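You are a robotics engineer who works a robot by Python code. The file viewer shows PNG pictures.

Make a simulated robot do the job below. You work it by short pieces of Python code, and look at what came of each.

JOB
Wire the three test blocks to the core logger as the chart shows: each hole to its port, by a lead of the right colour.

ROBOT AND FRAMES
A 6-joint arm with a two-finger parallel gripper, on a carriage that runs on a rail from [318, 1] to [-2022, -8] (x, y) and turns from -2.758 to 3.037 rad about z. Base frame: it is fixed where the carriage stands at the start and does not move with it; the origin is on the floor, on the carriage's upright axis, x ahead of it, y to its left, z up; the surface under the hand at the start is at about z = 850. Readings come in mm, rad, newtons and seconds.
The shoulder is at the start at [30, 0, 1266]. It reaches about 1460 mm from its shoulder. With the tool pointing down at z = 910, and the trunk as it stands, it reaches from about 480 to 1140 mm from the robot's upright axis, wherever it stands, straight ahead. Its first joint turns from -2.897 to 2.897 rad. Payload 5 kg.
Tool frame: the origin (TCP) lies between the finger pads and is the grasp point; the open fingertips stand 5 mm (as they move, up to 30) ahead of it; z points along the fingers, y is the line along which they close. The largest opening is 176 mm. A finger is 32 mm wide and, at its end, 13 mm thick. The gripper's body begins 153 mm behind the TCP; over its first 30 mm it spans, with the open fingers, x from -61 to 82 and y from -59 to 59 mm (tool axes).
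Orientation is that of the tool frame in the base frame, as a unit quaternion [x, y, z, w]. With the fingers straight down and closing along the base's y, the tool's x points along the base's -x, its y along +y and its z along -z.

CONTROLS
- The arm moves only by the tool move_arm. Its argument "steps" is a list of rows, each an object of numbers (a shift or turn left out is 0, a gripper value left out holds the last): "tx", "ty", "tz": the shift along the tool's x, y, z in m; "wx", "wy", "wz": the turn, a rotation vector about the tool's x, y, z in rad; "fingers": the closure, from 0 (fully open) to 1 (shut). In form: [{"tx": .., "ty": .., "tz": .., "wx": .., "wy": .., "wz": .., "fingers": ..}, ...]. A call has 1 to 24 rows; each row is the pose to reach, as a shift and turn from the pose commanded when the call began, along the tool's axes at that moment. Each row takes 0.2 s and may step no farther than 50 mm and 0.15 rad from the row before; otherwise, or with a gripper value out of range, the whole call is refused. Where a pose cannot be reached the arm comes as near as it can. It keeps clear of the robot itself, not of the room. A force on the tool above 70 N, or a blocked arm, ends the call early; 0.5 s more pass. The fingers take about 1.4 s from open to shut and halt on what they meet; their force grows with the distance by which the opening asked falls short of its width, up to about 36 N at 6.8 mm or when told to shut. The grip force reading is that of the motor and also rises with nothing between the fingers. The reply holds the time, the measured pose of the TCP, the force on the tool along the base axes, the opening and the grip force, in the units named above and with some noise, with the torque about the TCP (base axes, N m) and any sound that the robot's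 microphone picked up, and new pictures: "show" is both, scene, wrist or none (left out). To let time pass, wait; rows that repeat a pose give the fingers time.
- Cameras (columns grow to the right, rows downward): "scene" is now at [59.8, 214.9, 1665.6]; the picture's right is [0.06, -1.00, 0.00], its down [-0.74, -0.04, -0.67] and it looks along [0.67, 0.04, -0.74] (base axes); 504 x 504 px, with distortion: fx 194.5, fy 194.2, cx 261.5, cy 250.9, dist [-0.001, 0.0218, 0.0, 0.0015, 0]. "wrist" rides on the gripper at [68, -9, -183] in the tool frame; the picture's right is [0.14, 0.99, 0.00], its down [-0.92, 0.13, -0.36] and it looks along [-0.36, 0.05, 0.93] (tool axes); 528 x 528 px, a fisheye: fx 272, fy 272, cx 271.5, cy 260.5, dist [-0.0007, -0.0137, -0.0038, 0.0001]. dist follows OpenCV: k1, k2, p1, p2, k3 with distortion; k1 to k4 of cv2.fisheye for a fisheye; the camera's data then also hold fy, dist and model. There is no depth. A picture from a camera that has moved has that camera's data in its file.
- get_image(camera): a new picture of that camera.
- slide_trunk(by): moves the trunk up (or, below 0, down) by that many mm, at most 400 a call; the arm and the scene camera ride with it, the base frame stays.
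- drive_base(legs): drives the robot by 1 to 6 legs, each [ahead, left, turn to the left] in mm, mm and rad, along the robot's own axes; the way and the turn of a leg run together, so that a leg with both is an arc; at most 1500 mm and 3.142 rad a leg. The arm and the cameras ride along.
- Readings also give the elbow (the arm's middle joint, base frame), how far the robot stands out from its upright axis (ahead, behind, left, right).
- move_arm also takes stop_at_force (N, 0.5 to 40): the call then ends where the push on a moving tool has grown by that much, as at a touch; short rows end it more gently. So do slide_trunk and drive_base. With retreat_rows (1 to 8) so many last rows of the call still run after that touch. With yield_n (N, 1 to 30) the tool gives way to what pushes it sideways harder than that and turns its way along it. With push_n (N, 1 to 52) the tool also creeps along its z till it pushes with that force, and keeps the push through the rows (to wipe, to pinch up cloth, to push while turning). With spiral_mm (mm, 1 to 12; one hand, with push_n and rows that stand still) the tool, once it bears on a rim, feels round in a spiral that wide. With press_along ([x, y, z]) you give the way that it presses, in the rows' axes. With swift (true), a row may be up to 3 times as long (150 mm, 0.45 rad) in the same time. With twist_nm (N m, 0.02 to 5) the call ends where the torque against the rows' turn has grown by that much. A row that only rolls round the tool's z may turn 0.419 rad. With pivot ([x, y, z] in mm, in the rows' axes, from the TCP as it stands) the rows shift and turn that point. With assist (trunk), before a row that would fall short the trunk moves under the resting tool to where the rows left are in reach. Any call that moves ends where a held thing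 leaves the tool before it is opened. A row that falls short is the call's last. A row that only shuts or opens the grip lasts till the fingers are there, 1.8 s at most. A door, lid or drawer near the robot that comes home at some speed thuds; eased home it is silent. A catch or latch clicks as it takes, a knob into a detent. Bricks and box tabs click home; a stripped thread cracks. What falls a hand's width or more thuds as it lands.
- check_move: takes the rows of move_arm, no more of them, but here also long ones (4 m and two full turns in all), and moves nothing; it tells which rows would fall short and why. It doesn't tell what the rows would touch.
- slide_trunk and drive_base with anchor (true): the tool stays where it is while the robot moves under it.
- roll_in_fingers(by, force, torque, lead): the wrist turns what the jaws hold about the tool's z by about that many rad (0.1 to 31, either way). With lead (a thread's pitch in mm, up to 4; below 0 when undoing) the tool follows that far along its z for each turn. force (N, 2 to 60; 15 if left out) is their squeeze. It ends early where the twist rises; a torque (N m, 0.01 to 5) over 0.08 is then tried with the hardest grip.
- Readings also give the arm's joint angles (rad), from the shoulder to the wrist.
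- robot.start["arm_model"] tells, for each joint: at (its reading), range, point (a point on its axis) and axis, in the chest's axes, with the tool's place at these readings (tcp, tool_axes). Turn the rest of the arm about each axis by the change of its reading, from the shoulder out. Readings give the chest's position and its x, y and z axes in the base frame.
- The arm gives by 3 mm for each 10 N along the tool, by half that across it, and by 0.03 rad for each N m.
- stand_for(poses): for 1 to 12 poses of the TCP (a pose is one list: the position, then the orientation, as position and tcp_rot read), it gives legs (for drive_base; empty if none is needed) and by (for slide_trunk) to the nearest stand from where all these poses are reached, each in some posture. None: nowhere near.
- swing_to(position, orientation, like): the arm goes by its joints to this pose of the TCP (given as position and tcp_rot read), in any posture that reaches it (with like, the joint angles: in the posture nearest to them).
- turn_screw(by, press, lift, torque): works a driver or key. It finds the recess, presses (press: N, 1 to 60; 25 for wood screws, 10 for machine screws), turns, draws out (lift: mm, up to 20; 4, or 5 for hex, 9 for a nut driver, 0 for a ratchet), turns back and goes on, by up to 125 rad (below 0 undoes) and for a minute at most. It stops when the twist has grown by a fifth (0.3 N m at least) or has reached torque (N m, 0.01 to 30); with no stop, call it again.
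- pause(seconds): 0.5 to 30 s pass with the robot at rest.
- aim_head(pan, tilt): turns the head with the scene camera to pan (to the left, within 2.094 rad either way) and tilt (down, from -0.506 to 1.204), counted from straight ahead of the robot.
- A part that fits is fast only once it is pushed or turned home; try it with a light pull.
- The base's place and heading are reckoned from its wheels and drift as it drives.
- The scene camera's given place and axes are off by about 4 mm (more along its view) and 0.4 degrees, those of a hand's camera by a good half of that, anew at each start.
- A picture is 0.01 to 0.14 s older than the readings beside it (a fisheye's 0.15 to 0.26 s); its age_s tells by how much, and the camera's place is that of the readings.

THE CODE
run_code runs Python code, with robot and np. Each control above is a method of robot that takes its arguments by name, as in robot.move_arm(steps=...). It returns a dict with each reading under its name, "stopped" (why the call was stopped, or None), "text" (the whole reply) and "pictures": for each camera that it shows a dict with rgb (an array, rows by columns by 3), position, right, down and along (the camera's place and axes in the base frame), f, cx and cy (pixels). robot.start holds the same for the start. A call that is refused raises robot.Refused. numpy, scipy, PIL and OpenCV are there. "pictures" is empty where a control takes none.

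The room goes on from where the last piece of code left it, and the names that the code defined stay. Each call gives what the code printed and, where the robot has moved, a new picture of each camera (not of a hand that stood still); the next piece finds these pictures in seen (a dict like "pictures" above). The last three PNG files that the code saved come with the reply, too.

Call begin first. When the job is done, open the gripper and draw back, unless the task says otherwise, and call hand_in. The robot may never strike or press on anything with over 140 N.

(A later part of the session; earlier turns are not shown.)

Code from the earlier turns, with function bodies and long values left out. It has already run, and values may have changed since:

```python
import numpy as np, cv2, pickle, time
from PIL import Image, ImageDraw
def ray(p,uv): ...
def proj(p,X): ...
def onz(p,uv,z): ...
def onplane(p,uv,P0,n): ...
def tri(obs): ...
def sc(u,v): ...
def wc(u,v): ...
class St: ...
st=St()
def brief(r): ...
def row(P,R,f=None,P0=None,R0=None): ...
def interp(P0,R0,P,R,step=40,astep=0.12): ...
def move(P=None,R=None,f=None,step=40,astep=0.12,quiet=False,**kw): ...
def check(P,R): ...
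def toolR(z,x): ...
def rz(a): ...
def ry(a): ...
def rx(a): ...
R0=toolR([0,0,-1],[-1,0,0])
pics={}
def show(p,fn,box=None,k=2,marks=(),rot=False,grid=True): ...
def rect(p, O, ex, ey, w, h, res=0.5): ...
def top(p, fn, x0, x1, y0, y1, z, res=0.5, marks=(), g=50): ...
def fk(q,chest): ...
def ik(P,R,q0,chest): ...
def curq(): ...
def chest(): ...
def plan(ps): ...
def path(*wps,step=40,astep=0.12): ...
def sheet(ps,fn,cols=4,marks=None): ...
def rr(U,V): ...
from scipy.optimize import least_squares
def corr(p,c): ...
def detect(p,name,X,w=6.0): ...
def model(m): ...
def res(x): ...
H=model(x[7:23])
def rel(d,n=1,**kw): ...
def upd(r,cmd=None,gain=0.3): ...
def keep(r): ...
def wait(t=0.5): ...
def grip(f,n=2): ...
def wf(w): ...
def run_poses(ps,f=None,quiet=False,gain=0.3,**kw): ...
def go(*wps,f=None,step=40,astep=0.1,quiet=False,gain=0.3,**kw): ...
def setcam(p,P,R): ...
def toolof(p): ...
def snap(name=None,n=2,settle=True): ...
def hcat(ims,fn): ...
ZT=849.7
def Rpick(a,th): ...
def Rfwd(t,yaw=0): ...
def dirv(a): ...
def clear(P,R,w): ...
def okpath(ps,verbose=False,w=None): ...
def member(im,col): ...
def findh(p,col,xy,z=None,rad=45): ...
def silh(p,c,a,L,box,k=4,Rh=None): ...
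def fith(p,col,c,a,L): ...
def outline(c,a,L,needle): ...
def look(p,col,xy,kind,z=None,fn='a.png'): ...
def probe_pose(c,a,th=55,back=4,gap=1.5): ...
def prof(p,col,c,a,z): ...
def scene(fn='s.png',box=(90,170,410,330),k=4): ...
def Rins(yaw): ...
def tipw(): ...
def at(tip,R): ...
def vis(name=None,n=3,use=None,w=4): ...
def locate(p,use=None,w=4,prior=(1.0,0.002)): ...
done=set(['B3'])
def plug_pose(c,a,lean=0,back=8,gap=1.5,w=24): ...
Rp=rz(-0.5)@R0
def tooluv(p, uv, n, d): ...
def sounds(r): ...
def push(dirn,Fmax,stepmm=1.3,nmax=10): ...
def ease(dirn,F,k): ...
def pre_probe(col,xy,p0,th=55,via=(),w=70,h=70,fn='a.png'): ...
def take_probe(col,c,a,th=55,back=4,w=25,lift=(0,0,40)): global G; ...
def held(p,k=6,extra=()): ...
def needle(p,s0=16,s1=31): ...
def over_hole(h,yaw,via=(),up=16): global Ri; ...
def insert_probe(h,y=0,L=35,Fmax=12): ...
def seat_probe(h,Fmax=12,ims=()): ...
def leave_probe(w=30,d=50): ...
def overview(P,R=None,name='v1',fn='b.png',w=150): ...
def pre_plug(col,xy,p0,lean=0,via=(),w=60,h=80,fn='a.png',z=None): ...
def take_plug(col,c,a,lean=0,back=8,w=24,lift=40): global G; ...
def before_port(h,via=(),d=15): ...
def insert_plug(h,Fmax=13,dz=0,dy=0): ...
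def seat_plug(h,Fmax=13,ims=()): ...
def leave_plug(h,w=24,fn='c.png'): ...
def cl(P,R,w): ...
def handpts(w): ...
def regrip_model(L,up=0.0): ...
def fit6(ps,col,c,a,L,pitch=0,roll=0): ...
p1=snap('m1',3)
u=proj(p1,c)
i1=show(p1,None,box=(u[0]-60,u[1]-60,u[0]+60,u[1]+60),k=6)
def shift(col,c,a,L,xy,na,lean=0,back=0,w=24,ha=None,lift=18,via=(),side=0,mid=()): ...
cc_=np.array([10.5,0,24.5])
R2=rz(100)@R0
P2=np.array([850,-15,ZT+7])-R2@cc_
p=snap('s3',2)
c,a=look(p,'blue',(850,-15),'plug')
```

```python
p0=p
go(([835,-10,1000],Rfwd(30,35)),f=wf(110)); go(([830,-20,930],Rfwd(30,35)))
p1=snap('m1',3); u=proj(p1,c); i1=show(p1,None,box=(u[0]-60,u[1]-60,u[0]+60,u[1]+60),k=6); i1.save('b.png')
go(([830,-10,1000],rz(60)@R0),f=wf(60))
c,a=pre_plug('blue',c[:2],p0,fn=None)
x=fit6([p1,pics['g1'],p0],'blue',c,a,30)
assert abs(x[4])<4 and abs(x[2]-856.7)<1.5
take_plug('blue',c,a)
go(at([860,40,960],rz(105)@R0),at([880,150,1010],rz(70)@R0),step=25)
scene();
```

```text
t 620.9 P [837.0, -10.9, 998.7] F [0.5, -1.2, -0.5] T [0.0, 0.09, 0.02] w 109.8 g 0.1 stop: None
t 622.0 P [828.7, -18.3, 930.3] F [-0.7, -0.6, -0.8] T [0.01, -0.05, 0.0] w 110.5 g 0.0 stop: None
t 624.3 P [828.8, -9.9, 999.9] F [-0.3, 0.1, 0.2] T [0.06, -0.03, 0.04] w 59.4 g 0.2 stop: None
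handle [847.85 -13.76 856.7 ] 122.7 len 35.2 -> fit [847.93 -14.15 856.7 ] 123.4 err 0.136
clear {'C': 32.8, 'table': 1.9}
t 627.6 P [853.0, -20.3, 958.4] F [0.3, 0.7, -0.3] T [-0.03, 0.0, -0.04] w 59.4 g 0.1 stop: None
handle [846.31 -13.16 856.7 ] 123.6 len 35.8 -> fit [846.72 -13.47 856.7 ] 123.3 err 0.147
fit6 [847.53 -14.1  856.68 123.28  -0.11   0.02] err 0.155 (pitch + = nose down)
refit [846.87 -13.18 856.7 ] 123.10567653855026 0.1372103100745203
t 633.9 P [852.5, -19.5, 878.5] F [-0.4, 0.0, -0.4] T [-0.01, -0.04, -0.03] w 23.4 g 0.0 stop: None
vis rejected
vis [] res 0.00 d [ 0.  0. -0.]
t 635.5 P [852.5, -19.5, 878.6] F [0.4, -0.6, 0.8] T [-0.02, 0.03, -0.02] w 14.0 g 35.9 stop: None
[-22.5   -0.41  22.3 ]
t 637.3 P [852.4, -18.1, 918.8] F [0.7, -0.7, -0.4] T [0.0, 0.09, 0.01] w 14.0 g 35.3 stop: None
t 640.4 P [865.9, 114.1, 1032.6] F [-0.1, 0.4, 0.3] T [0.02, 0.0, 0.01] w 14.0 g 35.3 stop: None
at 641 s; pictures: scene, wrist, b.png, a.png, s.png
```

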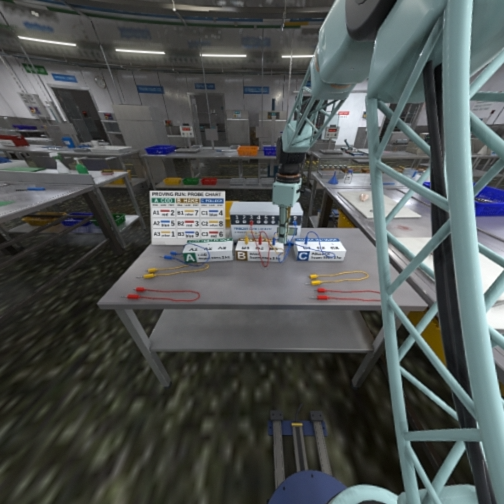

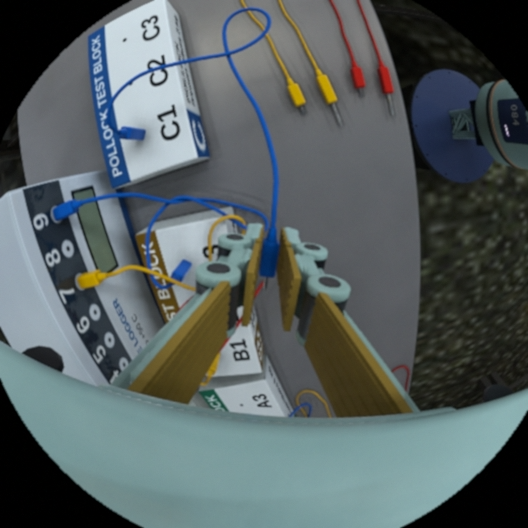

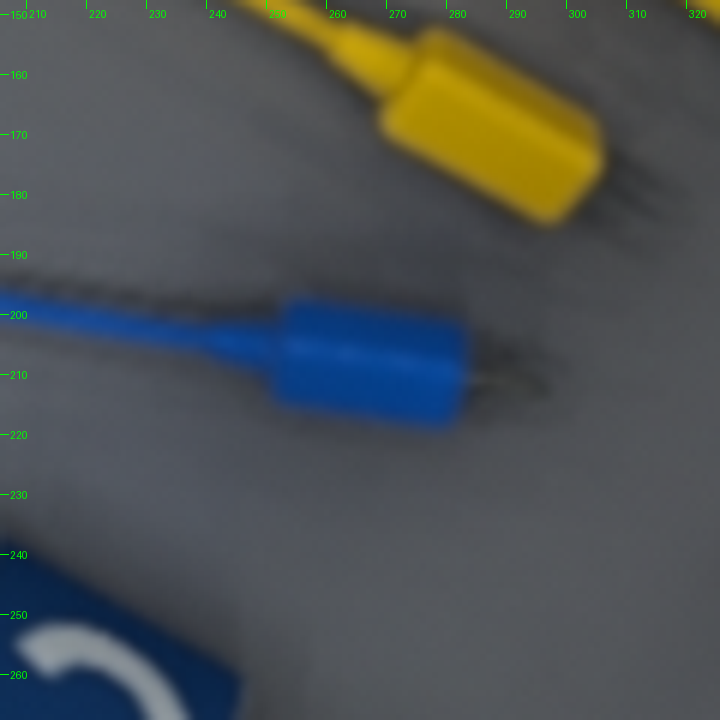

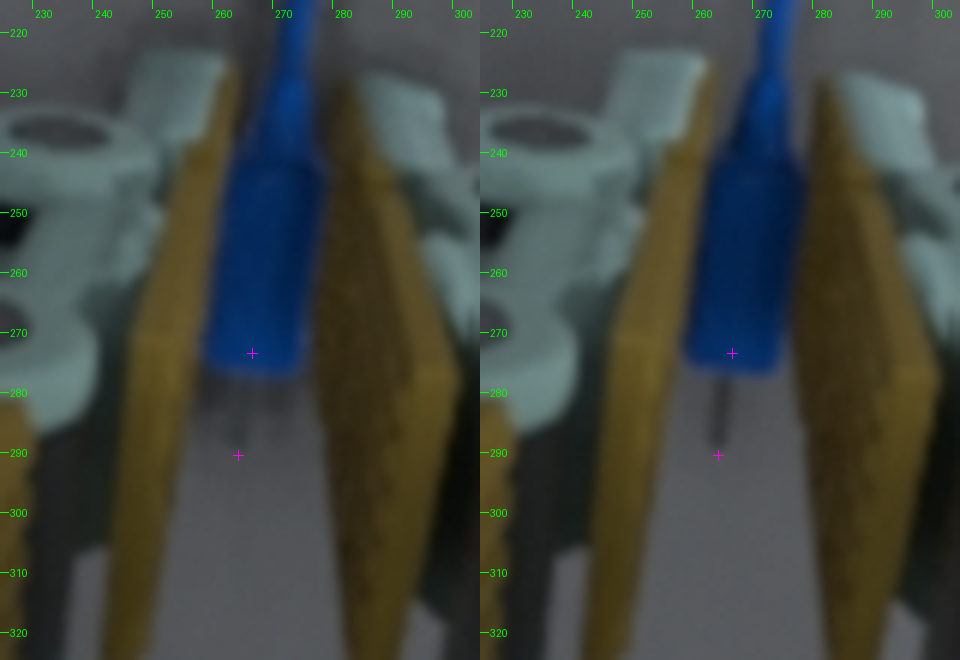

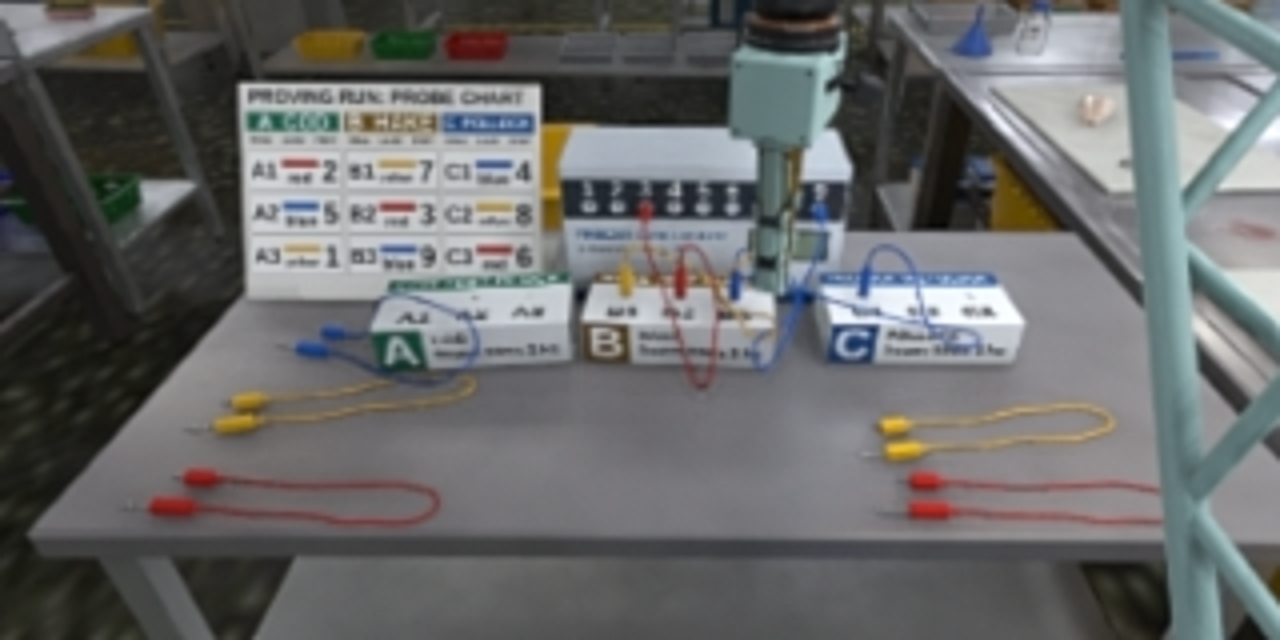

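```python
go(at([900,270,1025],rz(55)@R0),step=8,stop_at_force=4)
scene('c.png')
go(at([1000,235,1030],Rp),at([1054,223.5,1025],Rp),step=8,stop_at_force=4)
before_port('p4')
scene();
```

```text
t 646.1 P [877.7, 238.3, 1048.0] F [0.5, 0.4, -1.4] T [-0.04, 0.0, 0.0] w 14.0 g 35.7 stop: None
t 652.1 P [1015.9, 222.9, 1045.7] F [0.1, -0.6, -0.8] T [0.03, 0.02, 0.01] w 14.0 g 35.8 stop: None
t 653.0 P [1017.9, 224.2, 1021.2] F [-0.9, 0.7, -0.1] T [0.0, -0.04, 0.02] w 14.0 g 35.1 stop: None
vis ['A2', 'A3', 'p1', 'p6', 'p8'] res 0.04 d [ 0.58 -0.21  0.04]
tip-port [-14.65   0.03  -0.03]
at 654 s; pictures: scene, wrist, c.png, a.png, s.png
```

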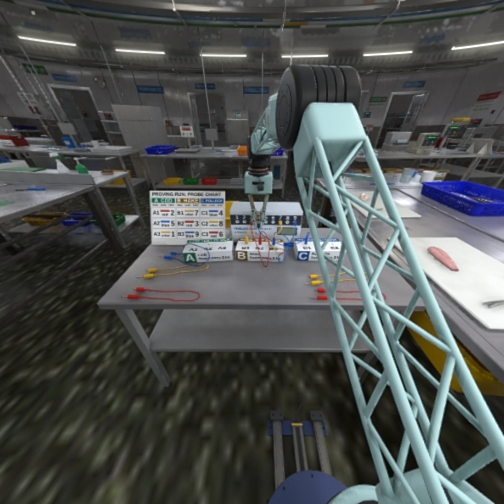

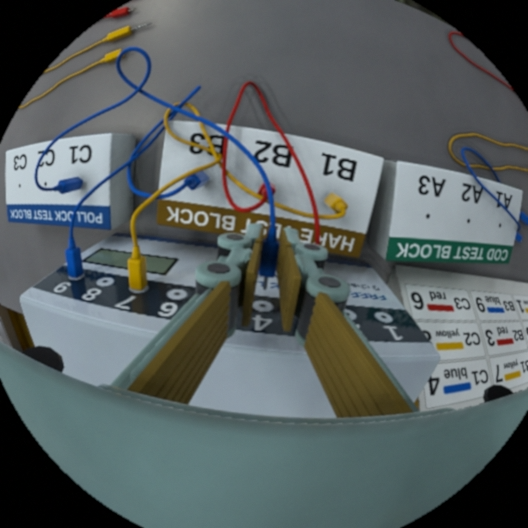

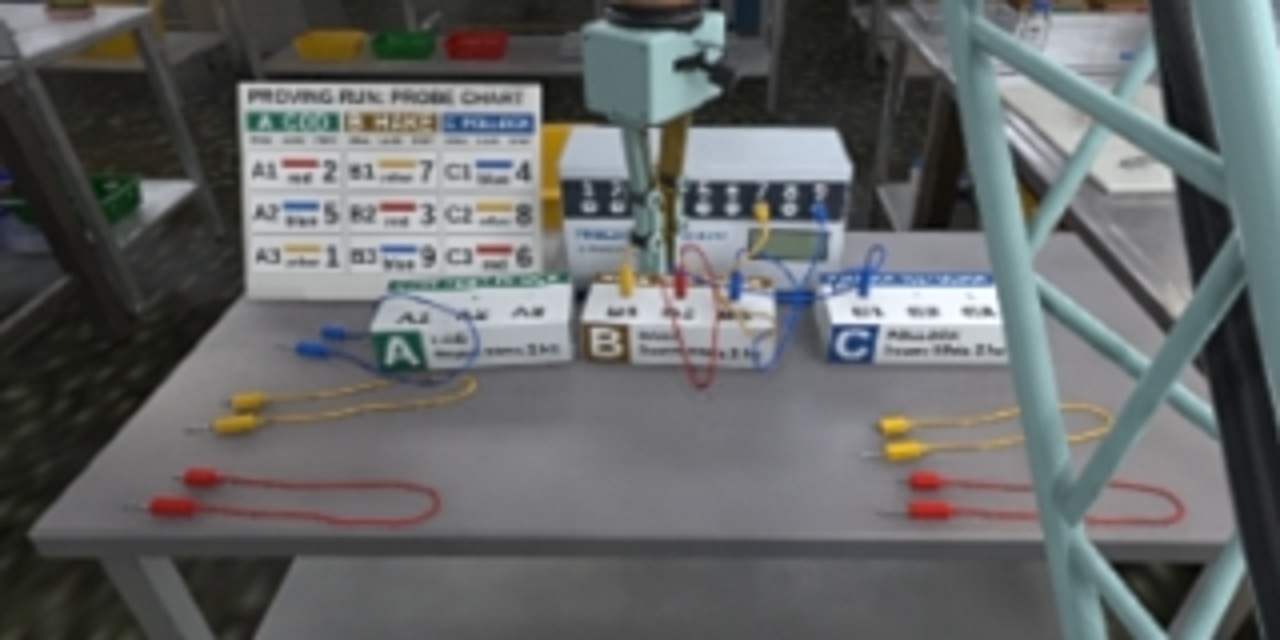

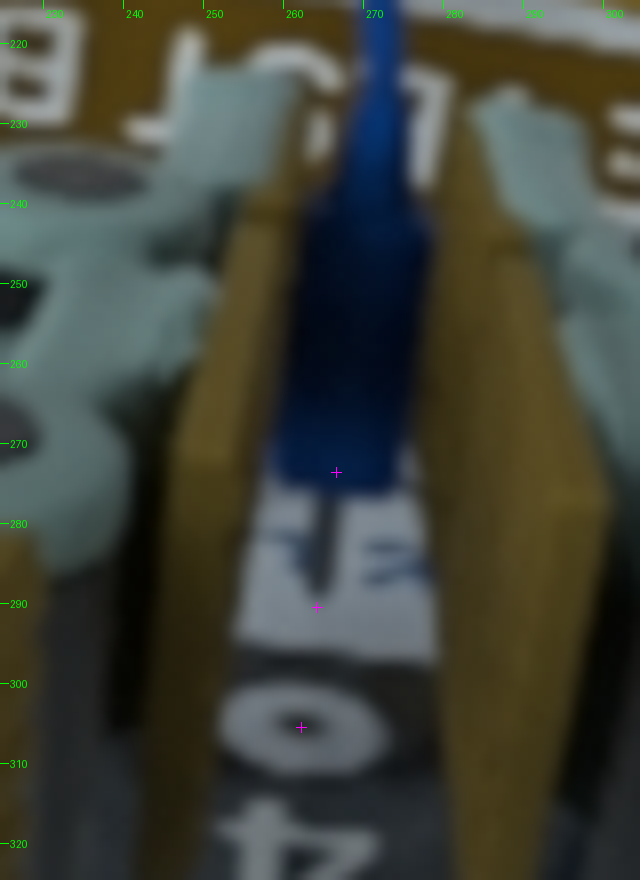

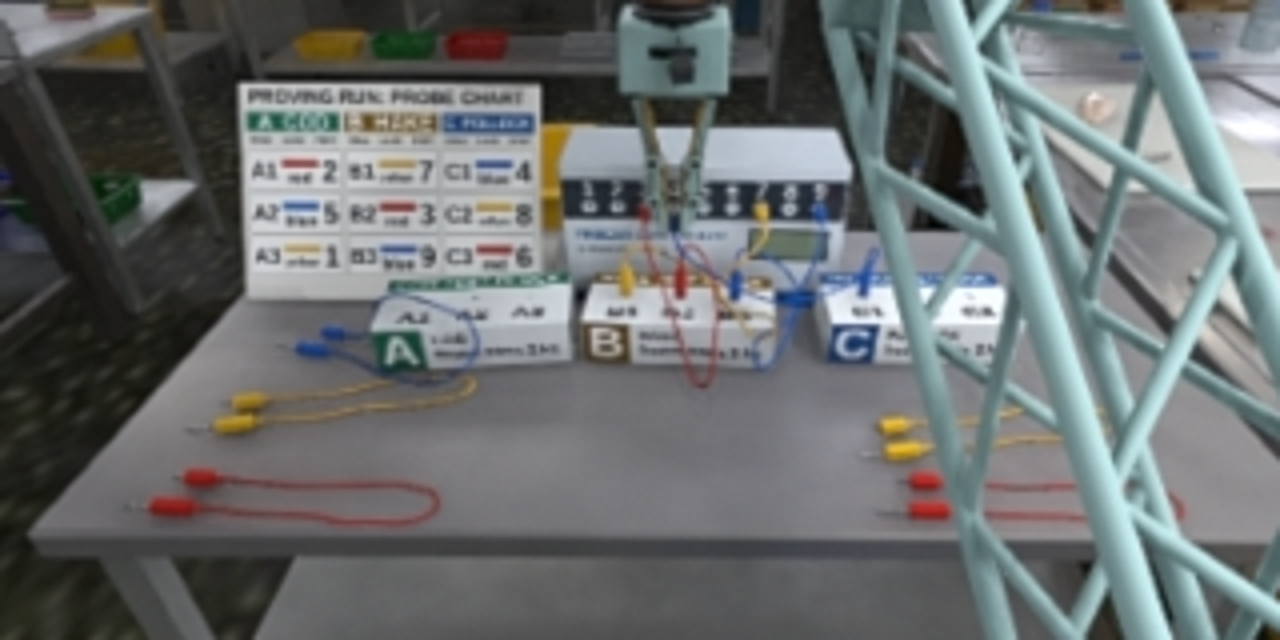

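```python
insert_plug('p4')
leave_plug('p4',w=22)
go(([900,100,1110],R0))
p=overview([820,-60,1060],w=176)
```

```text
vis ['A2', 'A3', 'p1', 'p6', 'p8'] res 0.03 d [-0.25  0.08  0.1 ]
tip-port [-5.27  0.08  0.06]
STOP/SHORT err 6.0 0.002
t 657.1 P [1033.8, 223.6, 1022.9] F [-1.4, -0.4, 3.0] T [-0.01, -0.04, 0.05] w 14.0 g 35.7 stop: stopped in row 7: the force on the tool changed by as much as was asked; the commanded pose now lies on the row's line, as far along as the tool got
vis ['A2', 'A3', 'p1', 'p6', 'p8'] res 0.02 d [ 1.15  0.12 -1.16]
tip-port [1.34 0.31 0.38] [-0.1, 0.4, 2.5]
Traceback (most recent call last):
  File "code58", line 2, in <module>
    insert_plug('p4')
    ~~~~~~~~~~~^^^^^^
RuntimeError: not in
at 658 s; pictures: scene, wrist, a.png
```

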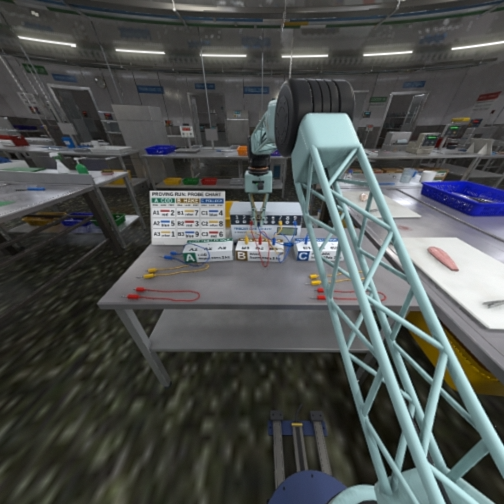

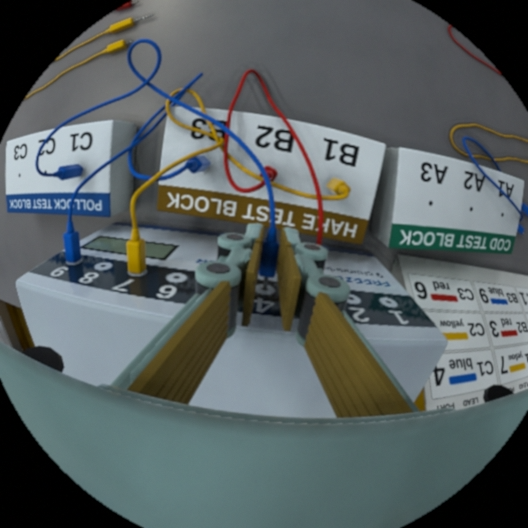

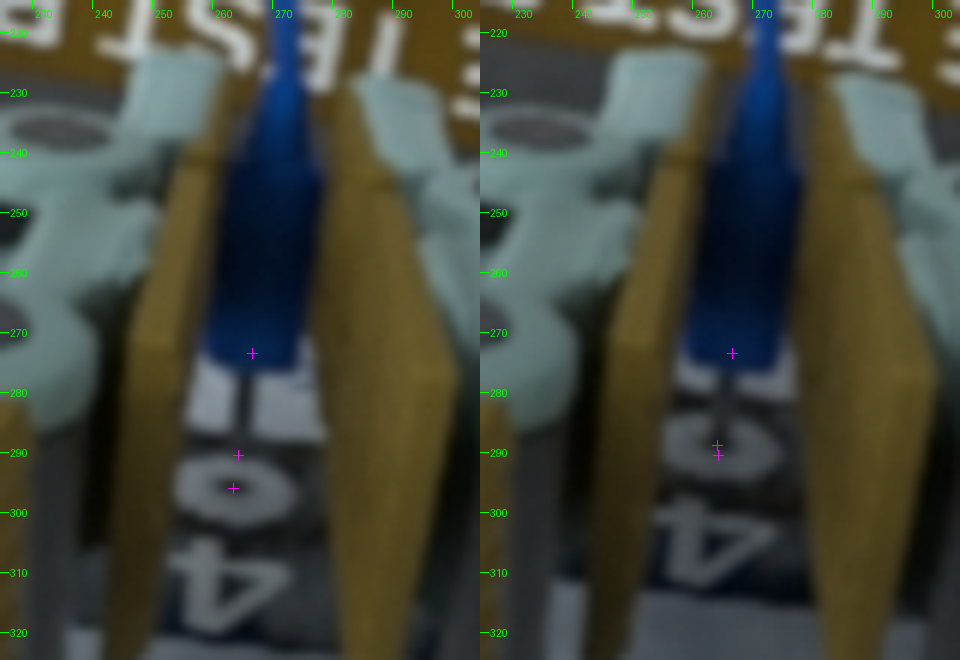

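```python
done.add('p4')
T=tipw()+[0,0,0.9]
move(*at(T+[1,0,0],Rp),step=1.5,stop_at_force=5,gain=0); brief(wait(0.6))
T[0]=H['p4'][0]+6
move(*at(T,Rp),step=1.5,stop_at_force=7,gain=0); brief(wait(0.6))
q=vis('h3'); print(tipw()-H['p4']); i2=held(q,6,[H['p4']]); i2.save('a.png')
assert (tipw()-H['p4'])[0]>3
seat_plug('p4',13,[i2])
leave_plug('p4',w=22)
go(([900,100,1110],R0))
p=overview([820,-60,1060],w=176)
```

```text
t 658.8 P [1033.9, 223.7, 1022.9] F [-3.6, -0.6, 0.6] T [0.0, 0.06, 0.01] w 14.0 g 35.7 stop: None
t 659.4 P [1033.9, 223.7, 1022.9] F [-3.7, 0.0, 1.3] T [0.02, 0.05, -0.01] w 14.0 g 35.4 stop: None
STOP/SHORT err 2.9 0.003
t 660.8 P [1036.8, 224.4, 1022.4] F [-0.5, 1.1, 2.8] T [-0.01, -0.1, 0.05] w 14.0 g 34.9 stop: stopped in row 3: the force on the tool changed by as much as was asked; the commanded pose now lies on the row's line, as far along as the tool got
t 661.4 P [1036.5, 224.2, 1022.3] F [-0.7, 1.4, 2.3] T [0.05, -0.05, 0.09] w 14.0 g 35.9 stop: None
vis ['A2', 'A3', 'p1', 'p6', 'p8'] res 0.04 d [-0.68 -0.88  0.24]
[2.49 0.23 1.24]
Traceback (most recent call last):
  File "code59", line 8, in <module>
    assert (tipw()-H['p4'])[0]>3
           ^^^^^^^^^^^^^^^^^^^^^
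AssertionError
at 662 s; pictures: scene, wrist, a.png
```

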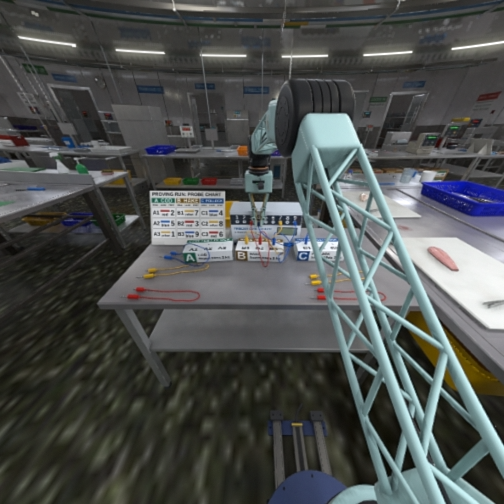

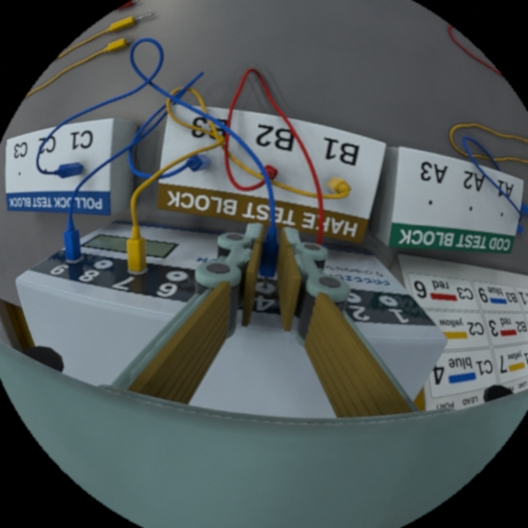

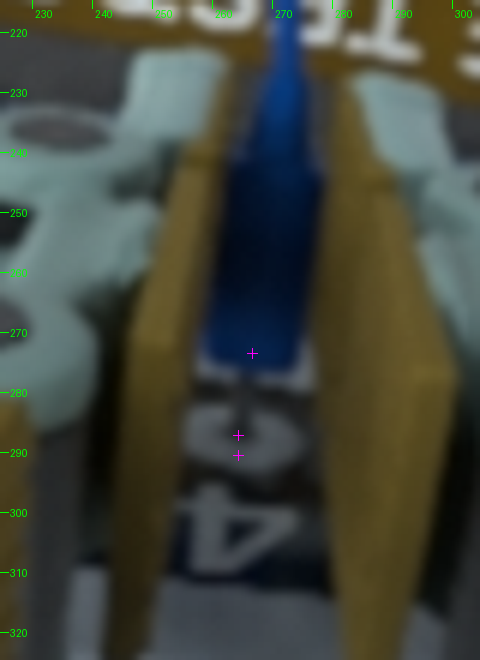

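```python
T=tipw()+[0,0.2,0.5]
for d in(5,8):
    T[0]=H['p4'][0]+d
    move(*at(T,Rp),step=1.5,stop_at_force=11,gain=0,quiet=True); brief(wait(0.6))
    assert st.ok
q=vis('h3'); print(tipw()-H['p4']); i2=held(q,6,[H['p4']]); i2.save('a.png')
assert (tipw()-H['p4'])[0]>4.5
seat_plug('p4',13,[i2])
leave_plug('p4',w=22)
go(([900,100,1110],R0))
p=overview([820,-60,1060],w=176)
```

```text
t 663.1 P [1037.0, 223.4, 1023.2] F [-2.4, 0.2, 1.2] T [0.03, 0.0, 0.04] w 14.0 g 35.2 stop: None
t 664.6 P [1041.0, 224.2, 1022.8] F [-4.2, 0.8, 2.3] T [0.01, 0.01, -0.02] w 14.0 g 35.5 stop: None
vis ['A2', 'A3', 'p1', 'p2', 'p6', 'p8'] res 0.08 d [-0.02 -0.15 -0.48]
[7.99 0.12 1.29]
[]
  push 1.3 [-6.1  0.4  3.9] [1046.6, 223.8, 1022.4] ['heard: snap']
  push 2.6 [-7.2 -0.1  0.2] [1048.4, 223.3, 1023.4] []
  push 3.9 [-10.6  -0.1   1.9] [1048.5, 223.3, 1023.5] []
  push 5.2 [-14.   -0.3   1. ] [1048.5, 223.3, 1023.6] []
seated tip-port [14.23  0.16  1.57] 5 by reading [14.87 -0.09  2.21]
  eased [-8.6, -0.1, 4.1] []
vis ['A2', 'A3', 'p1', 'p2', 'p6', 'p8'] res 0.09 d [ 0.13 -0.1  -0.87]
t 679.2 P [897.3, 100.6, 1110.0] F [0.3, 0.2, -1.0] T [-0.02, 0.03, 0.02] w 21.5 g 0.1 stop: None
at 683 s; pictures: scene, wrist, a.png, c.png, b.png
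```

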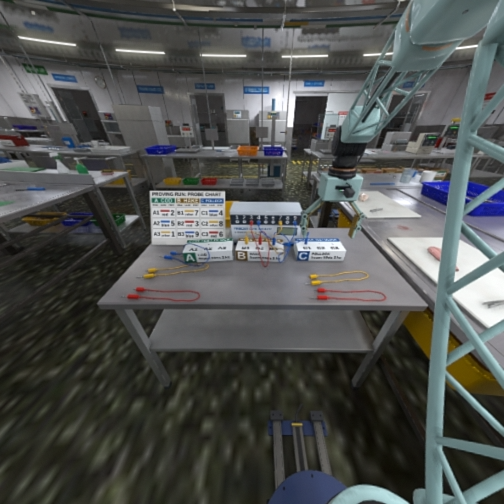

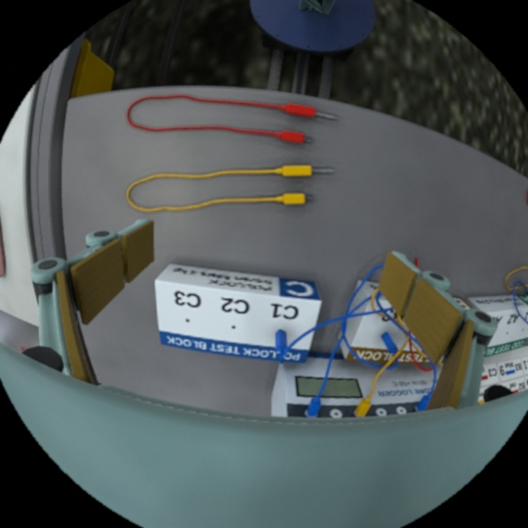

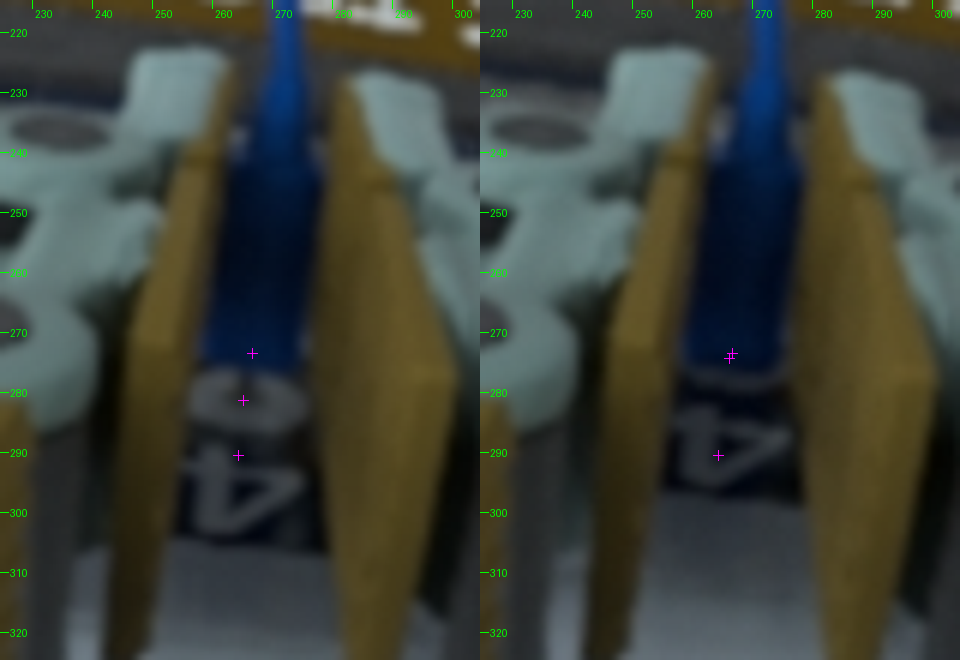

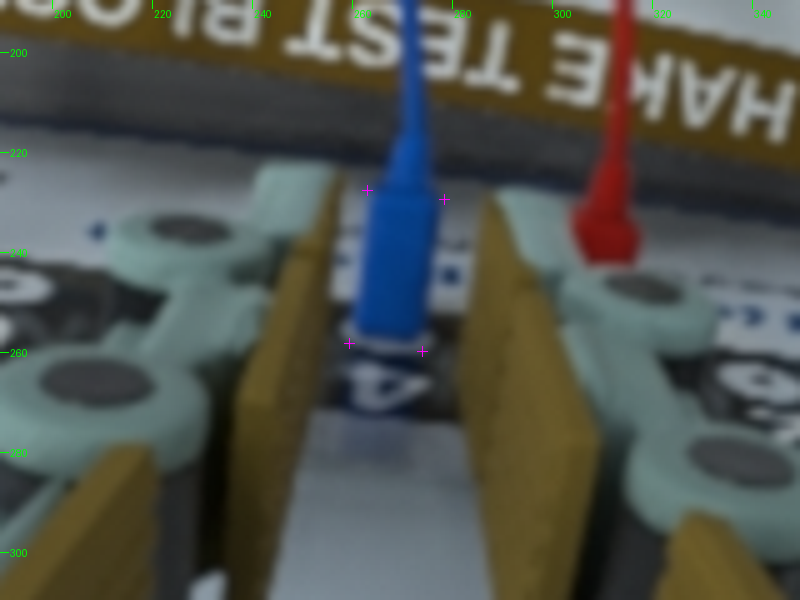

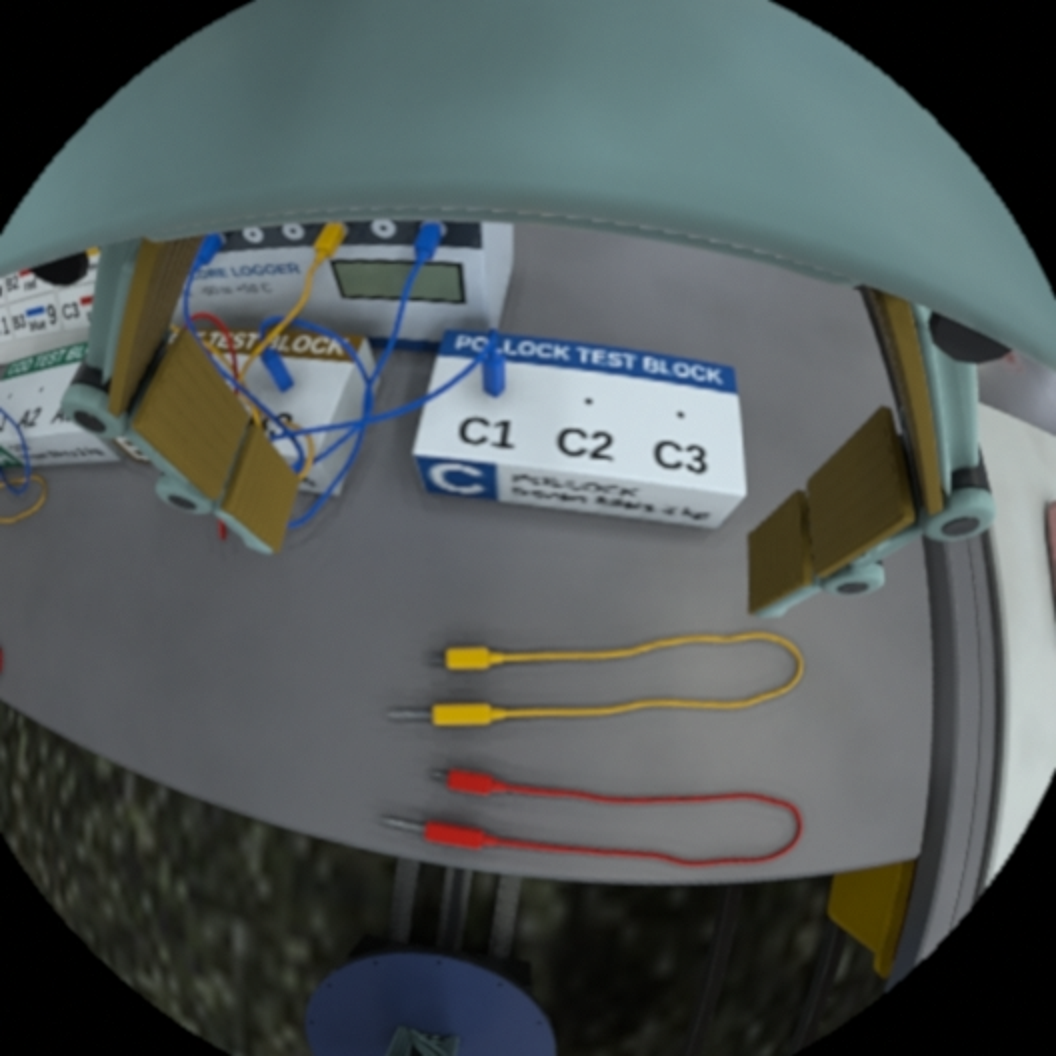

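```python
c,a=pre_probe('yellow',(762,-29),p,via=[([770,-50,1040],rz(-70)@R0)],w=60,fn='c.png')
take_probe('yellow',c,a,lift=(0,0,50))
Image.open('a.png').save('b.png')
y,L=over_hole('C2',-32,via=[at([800,-40,960],Rpick(95,30)),at([880,-90,965],rz(-62)@R0),at([950,-100,950],Rins(-32))],up=13)
```

```text
handle [763.52 -32.54 856.7 ] 99.5 len 46.8 -> fit [763.33 -32.21 856.7 ] 100.1 err 0.130
clear {'table': 1.8}
t 689.8 P [764.9, -49.9, 951.6] F [-0.4, -0.8, 0.8] T [-0.06, 0.01, 0.0] w 60.7 g 0.1 stop: None
handle [763.38 -31.33 856.7 ] 100.2 len 49.1 -> fit [763.41 -31.98 856.7 ] 100.5 err 0.154
refit [762.64 -33.86 856.7 ] 100.15691044040415 0.14565822497300837
t 694.7 P [764.8, -51.5, 882.5] F [-0.1, -0.4, -0.3] T [-0.01, 0.0, 0.01] w 24.3 g 0.1 stop: None
t 695.9 P [765.1, -51.6, 882.1] F [0.1, -0.3, 0.4] T [-0.01, -0.01, -0.01] w 13.8 g 35.5 stop: None
{'kind': 'probe', 'col': 'yellow', 'ax': array([0.57, 0.  , 0.82]), 'front': array([ 2.11,  0.  , 44.42]), 'tip': array([22.18,  0.  , 73.09])}
t 697.9 P [765.5, -52.0, 932.4] F [0.2, 0.6, -0.5] T [-0.05, 0.01, 0.09] w 13.8 g 35.6 stop: None
t 704.9 P [968.0, -77.5, 1000.0] F [-0.7, 0.2, -1.0] T [-0.01, -0.07, 0.0] w 13.8 g 35.9 stop: None
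vis ['C2', 'C3', 'p8'] res 0.06 d [-0.04 -0.89 -0.48]
needle y 0.04 len 37.8 [3.6  4.23 2.32 0.04 0.07 0.13 0.04 0.04 0.04 0.02] [22.  9. 14. 32. 48. 49. 47. 46. 48. 49.]
at 705 s; pictures: scene, wrist, c.png, b.png, a.png
```

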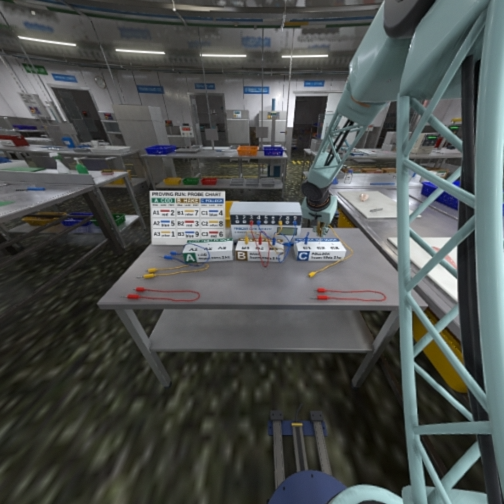

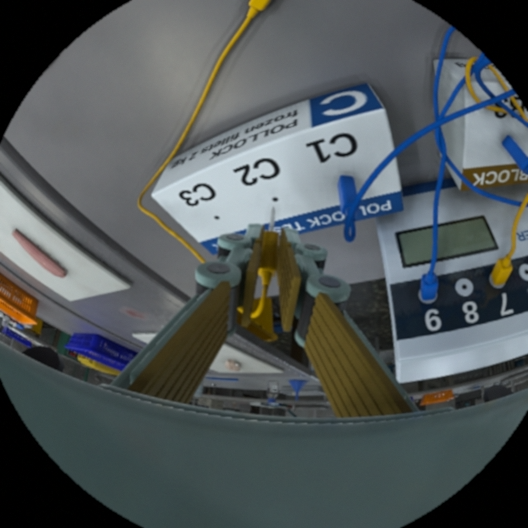

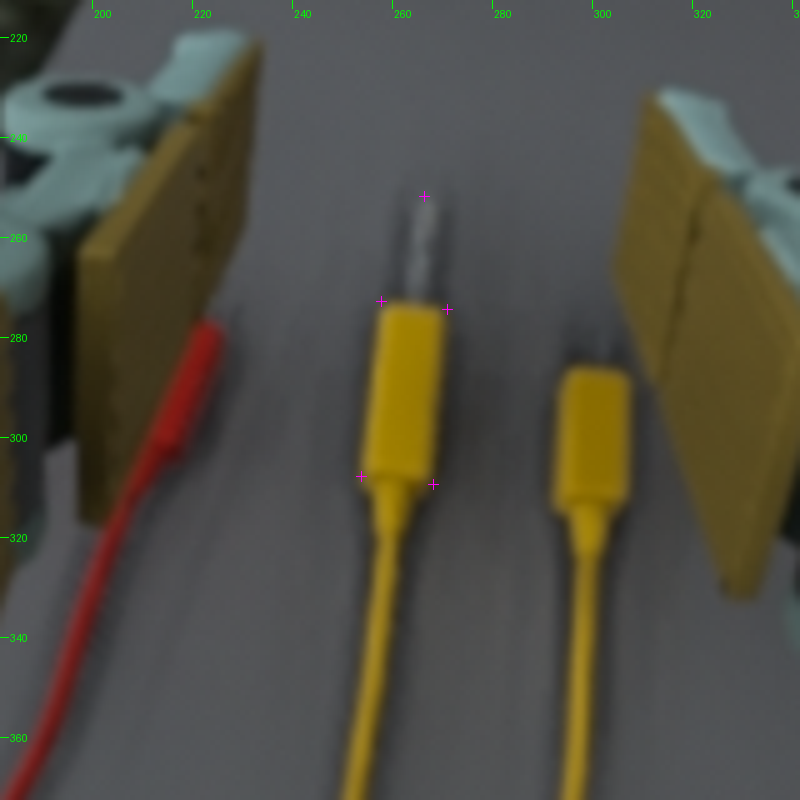

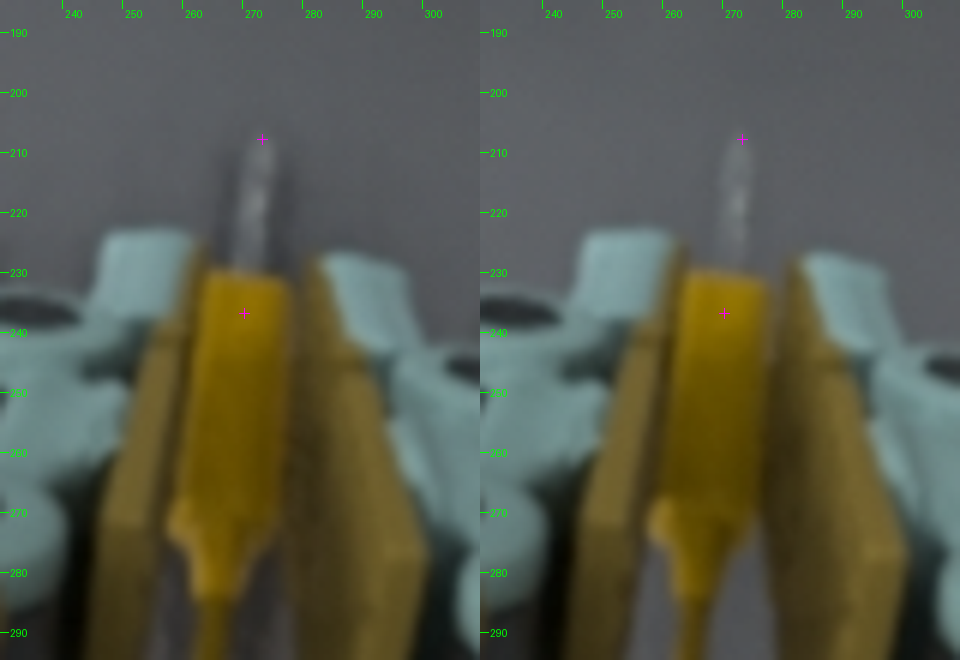

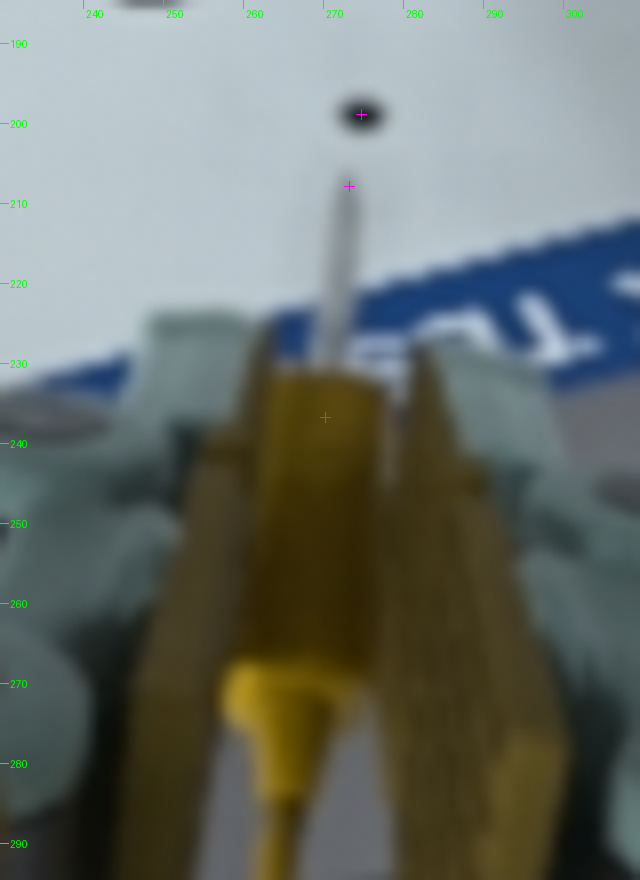

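```python
regrip_model(L,0.5)
insert_probe('C2',y,34.7)
leave_probe(w=26)
p=overview([830,-100,1070])
scene();
```

```text
vis ['C3', 'p8'] res 0.01 d [-0.6   0.01  0.21]
tip-hole [-0.65 -0.12  7.22]
STOP/SHORT err 0.9 0.008
t 709.6 P [968.8, -78.7, 982.2] F [-0.3, 1.0, -1.2] T [0.04, 0.01, 0.0] w 13.8 g 35.8 stop: stopped in row 11: the force on the tool changed by as much as was asked; the commanded pose now lies on the row's line, as far along as the tool got
vis ['C3', 'p8'] res 0.01 d [ 0.09 -0.62 -1.23]
tip-hole [-0.23  0.19 -8.69] [-2.0, 2.2, 1.1]
  push 1.3 [-1.3  1.7  7.6] [968.9, -79.7, 957.6] []
  push 2.6 [1.7 0.6 5.5] [969.3, -78.6, 956.4] ['heard: snap']
  push 3.9 [-1.8 -0.4  7.9] [969.8, -78.7, 956.0] []
  push 5.2 [-2.7 -0.2  8.4] [969.7, -78.5, 955.9] []
  push 6.5 [-2.5  2.1 13.4] [969.3, -78.6, 956.0] []
seated tip-hole [  0.94   1.35 -35.24] 1
  eased [-1.0, 0.3, 5.7] []
at 731 s; pictures: scene, wrist, a.png, b.png, s.png
```

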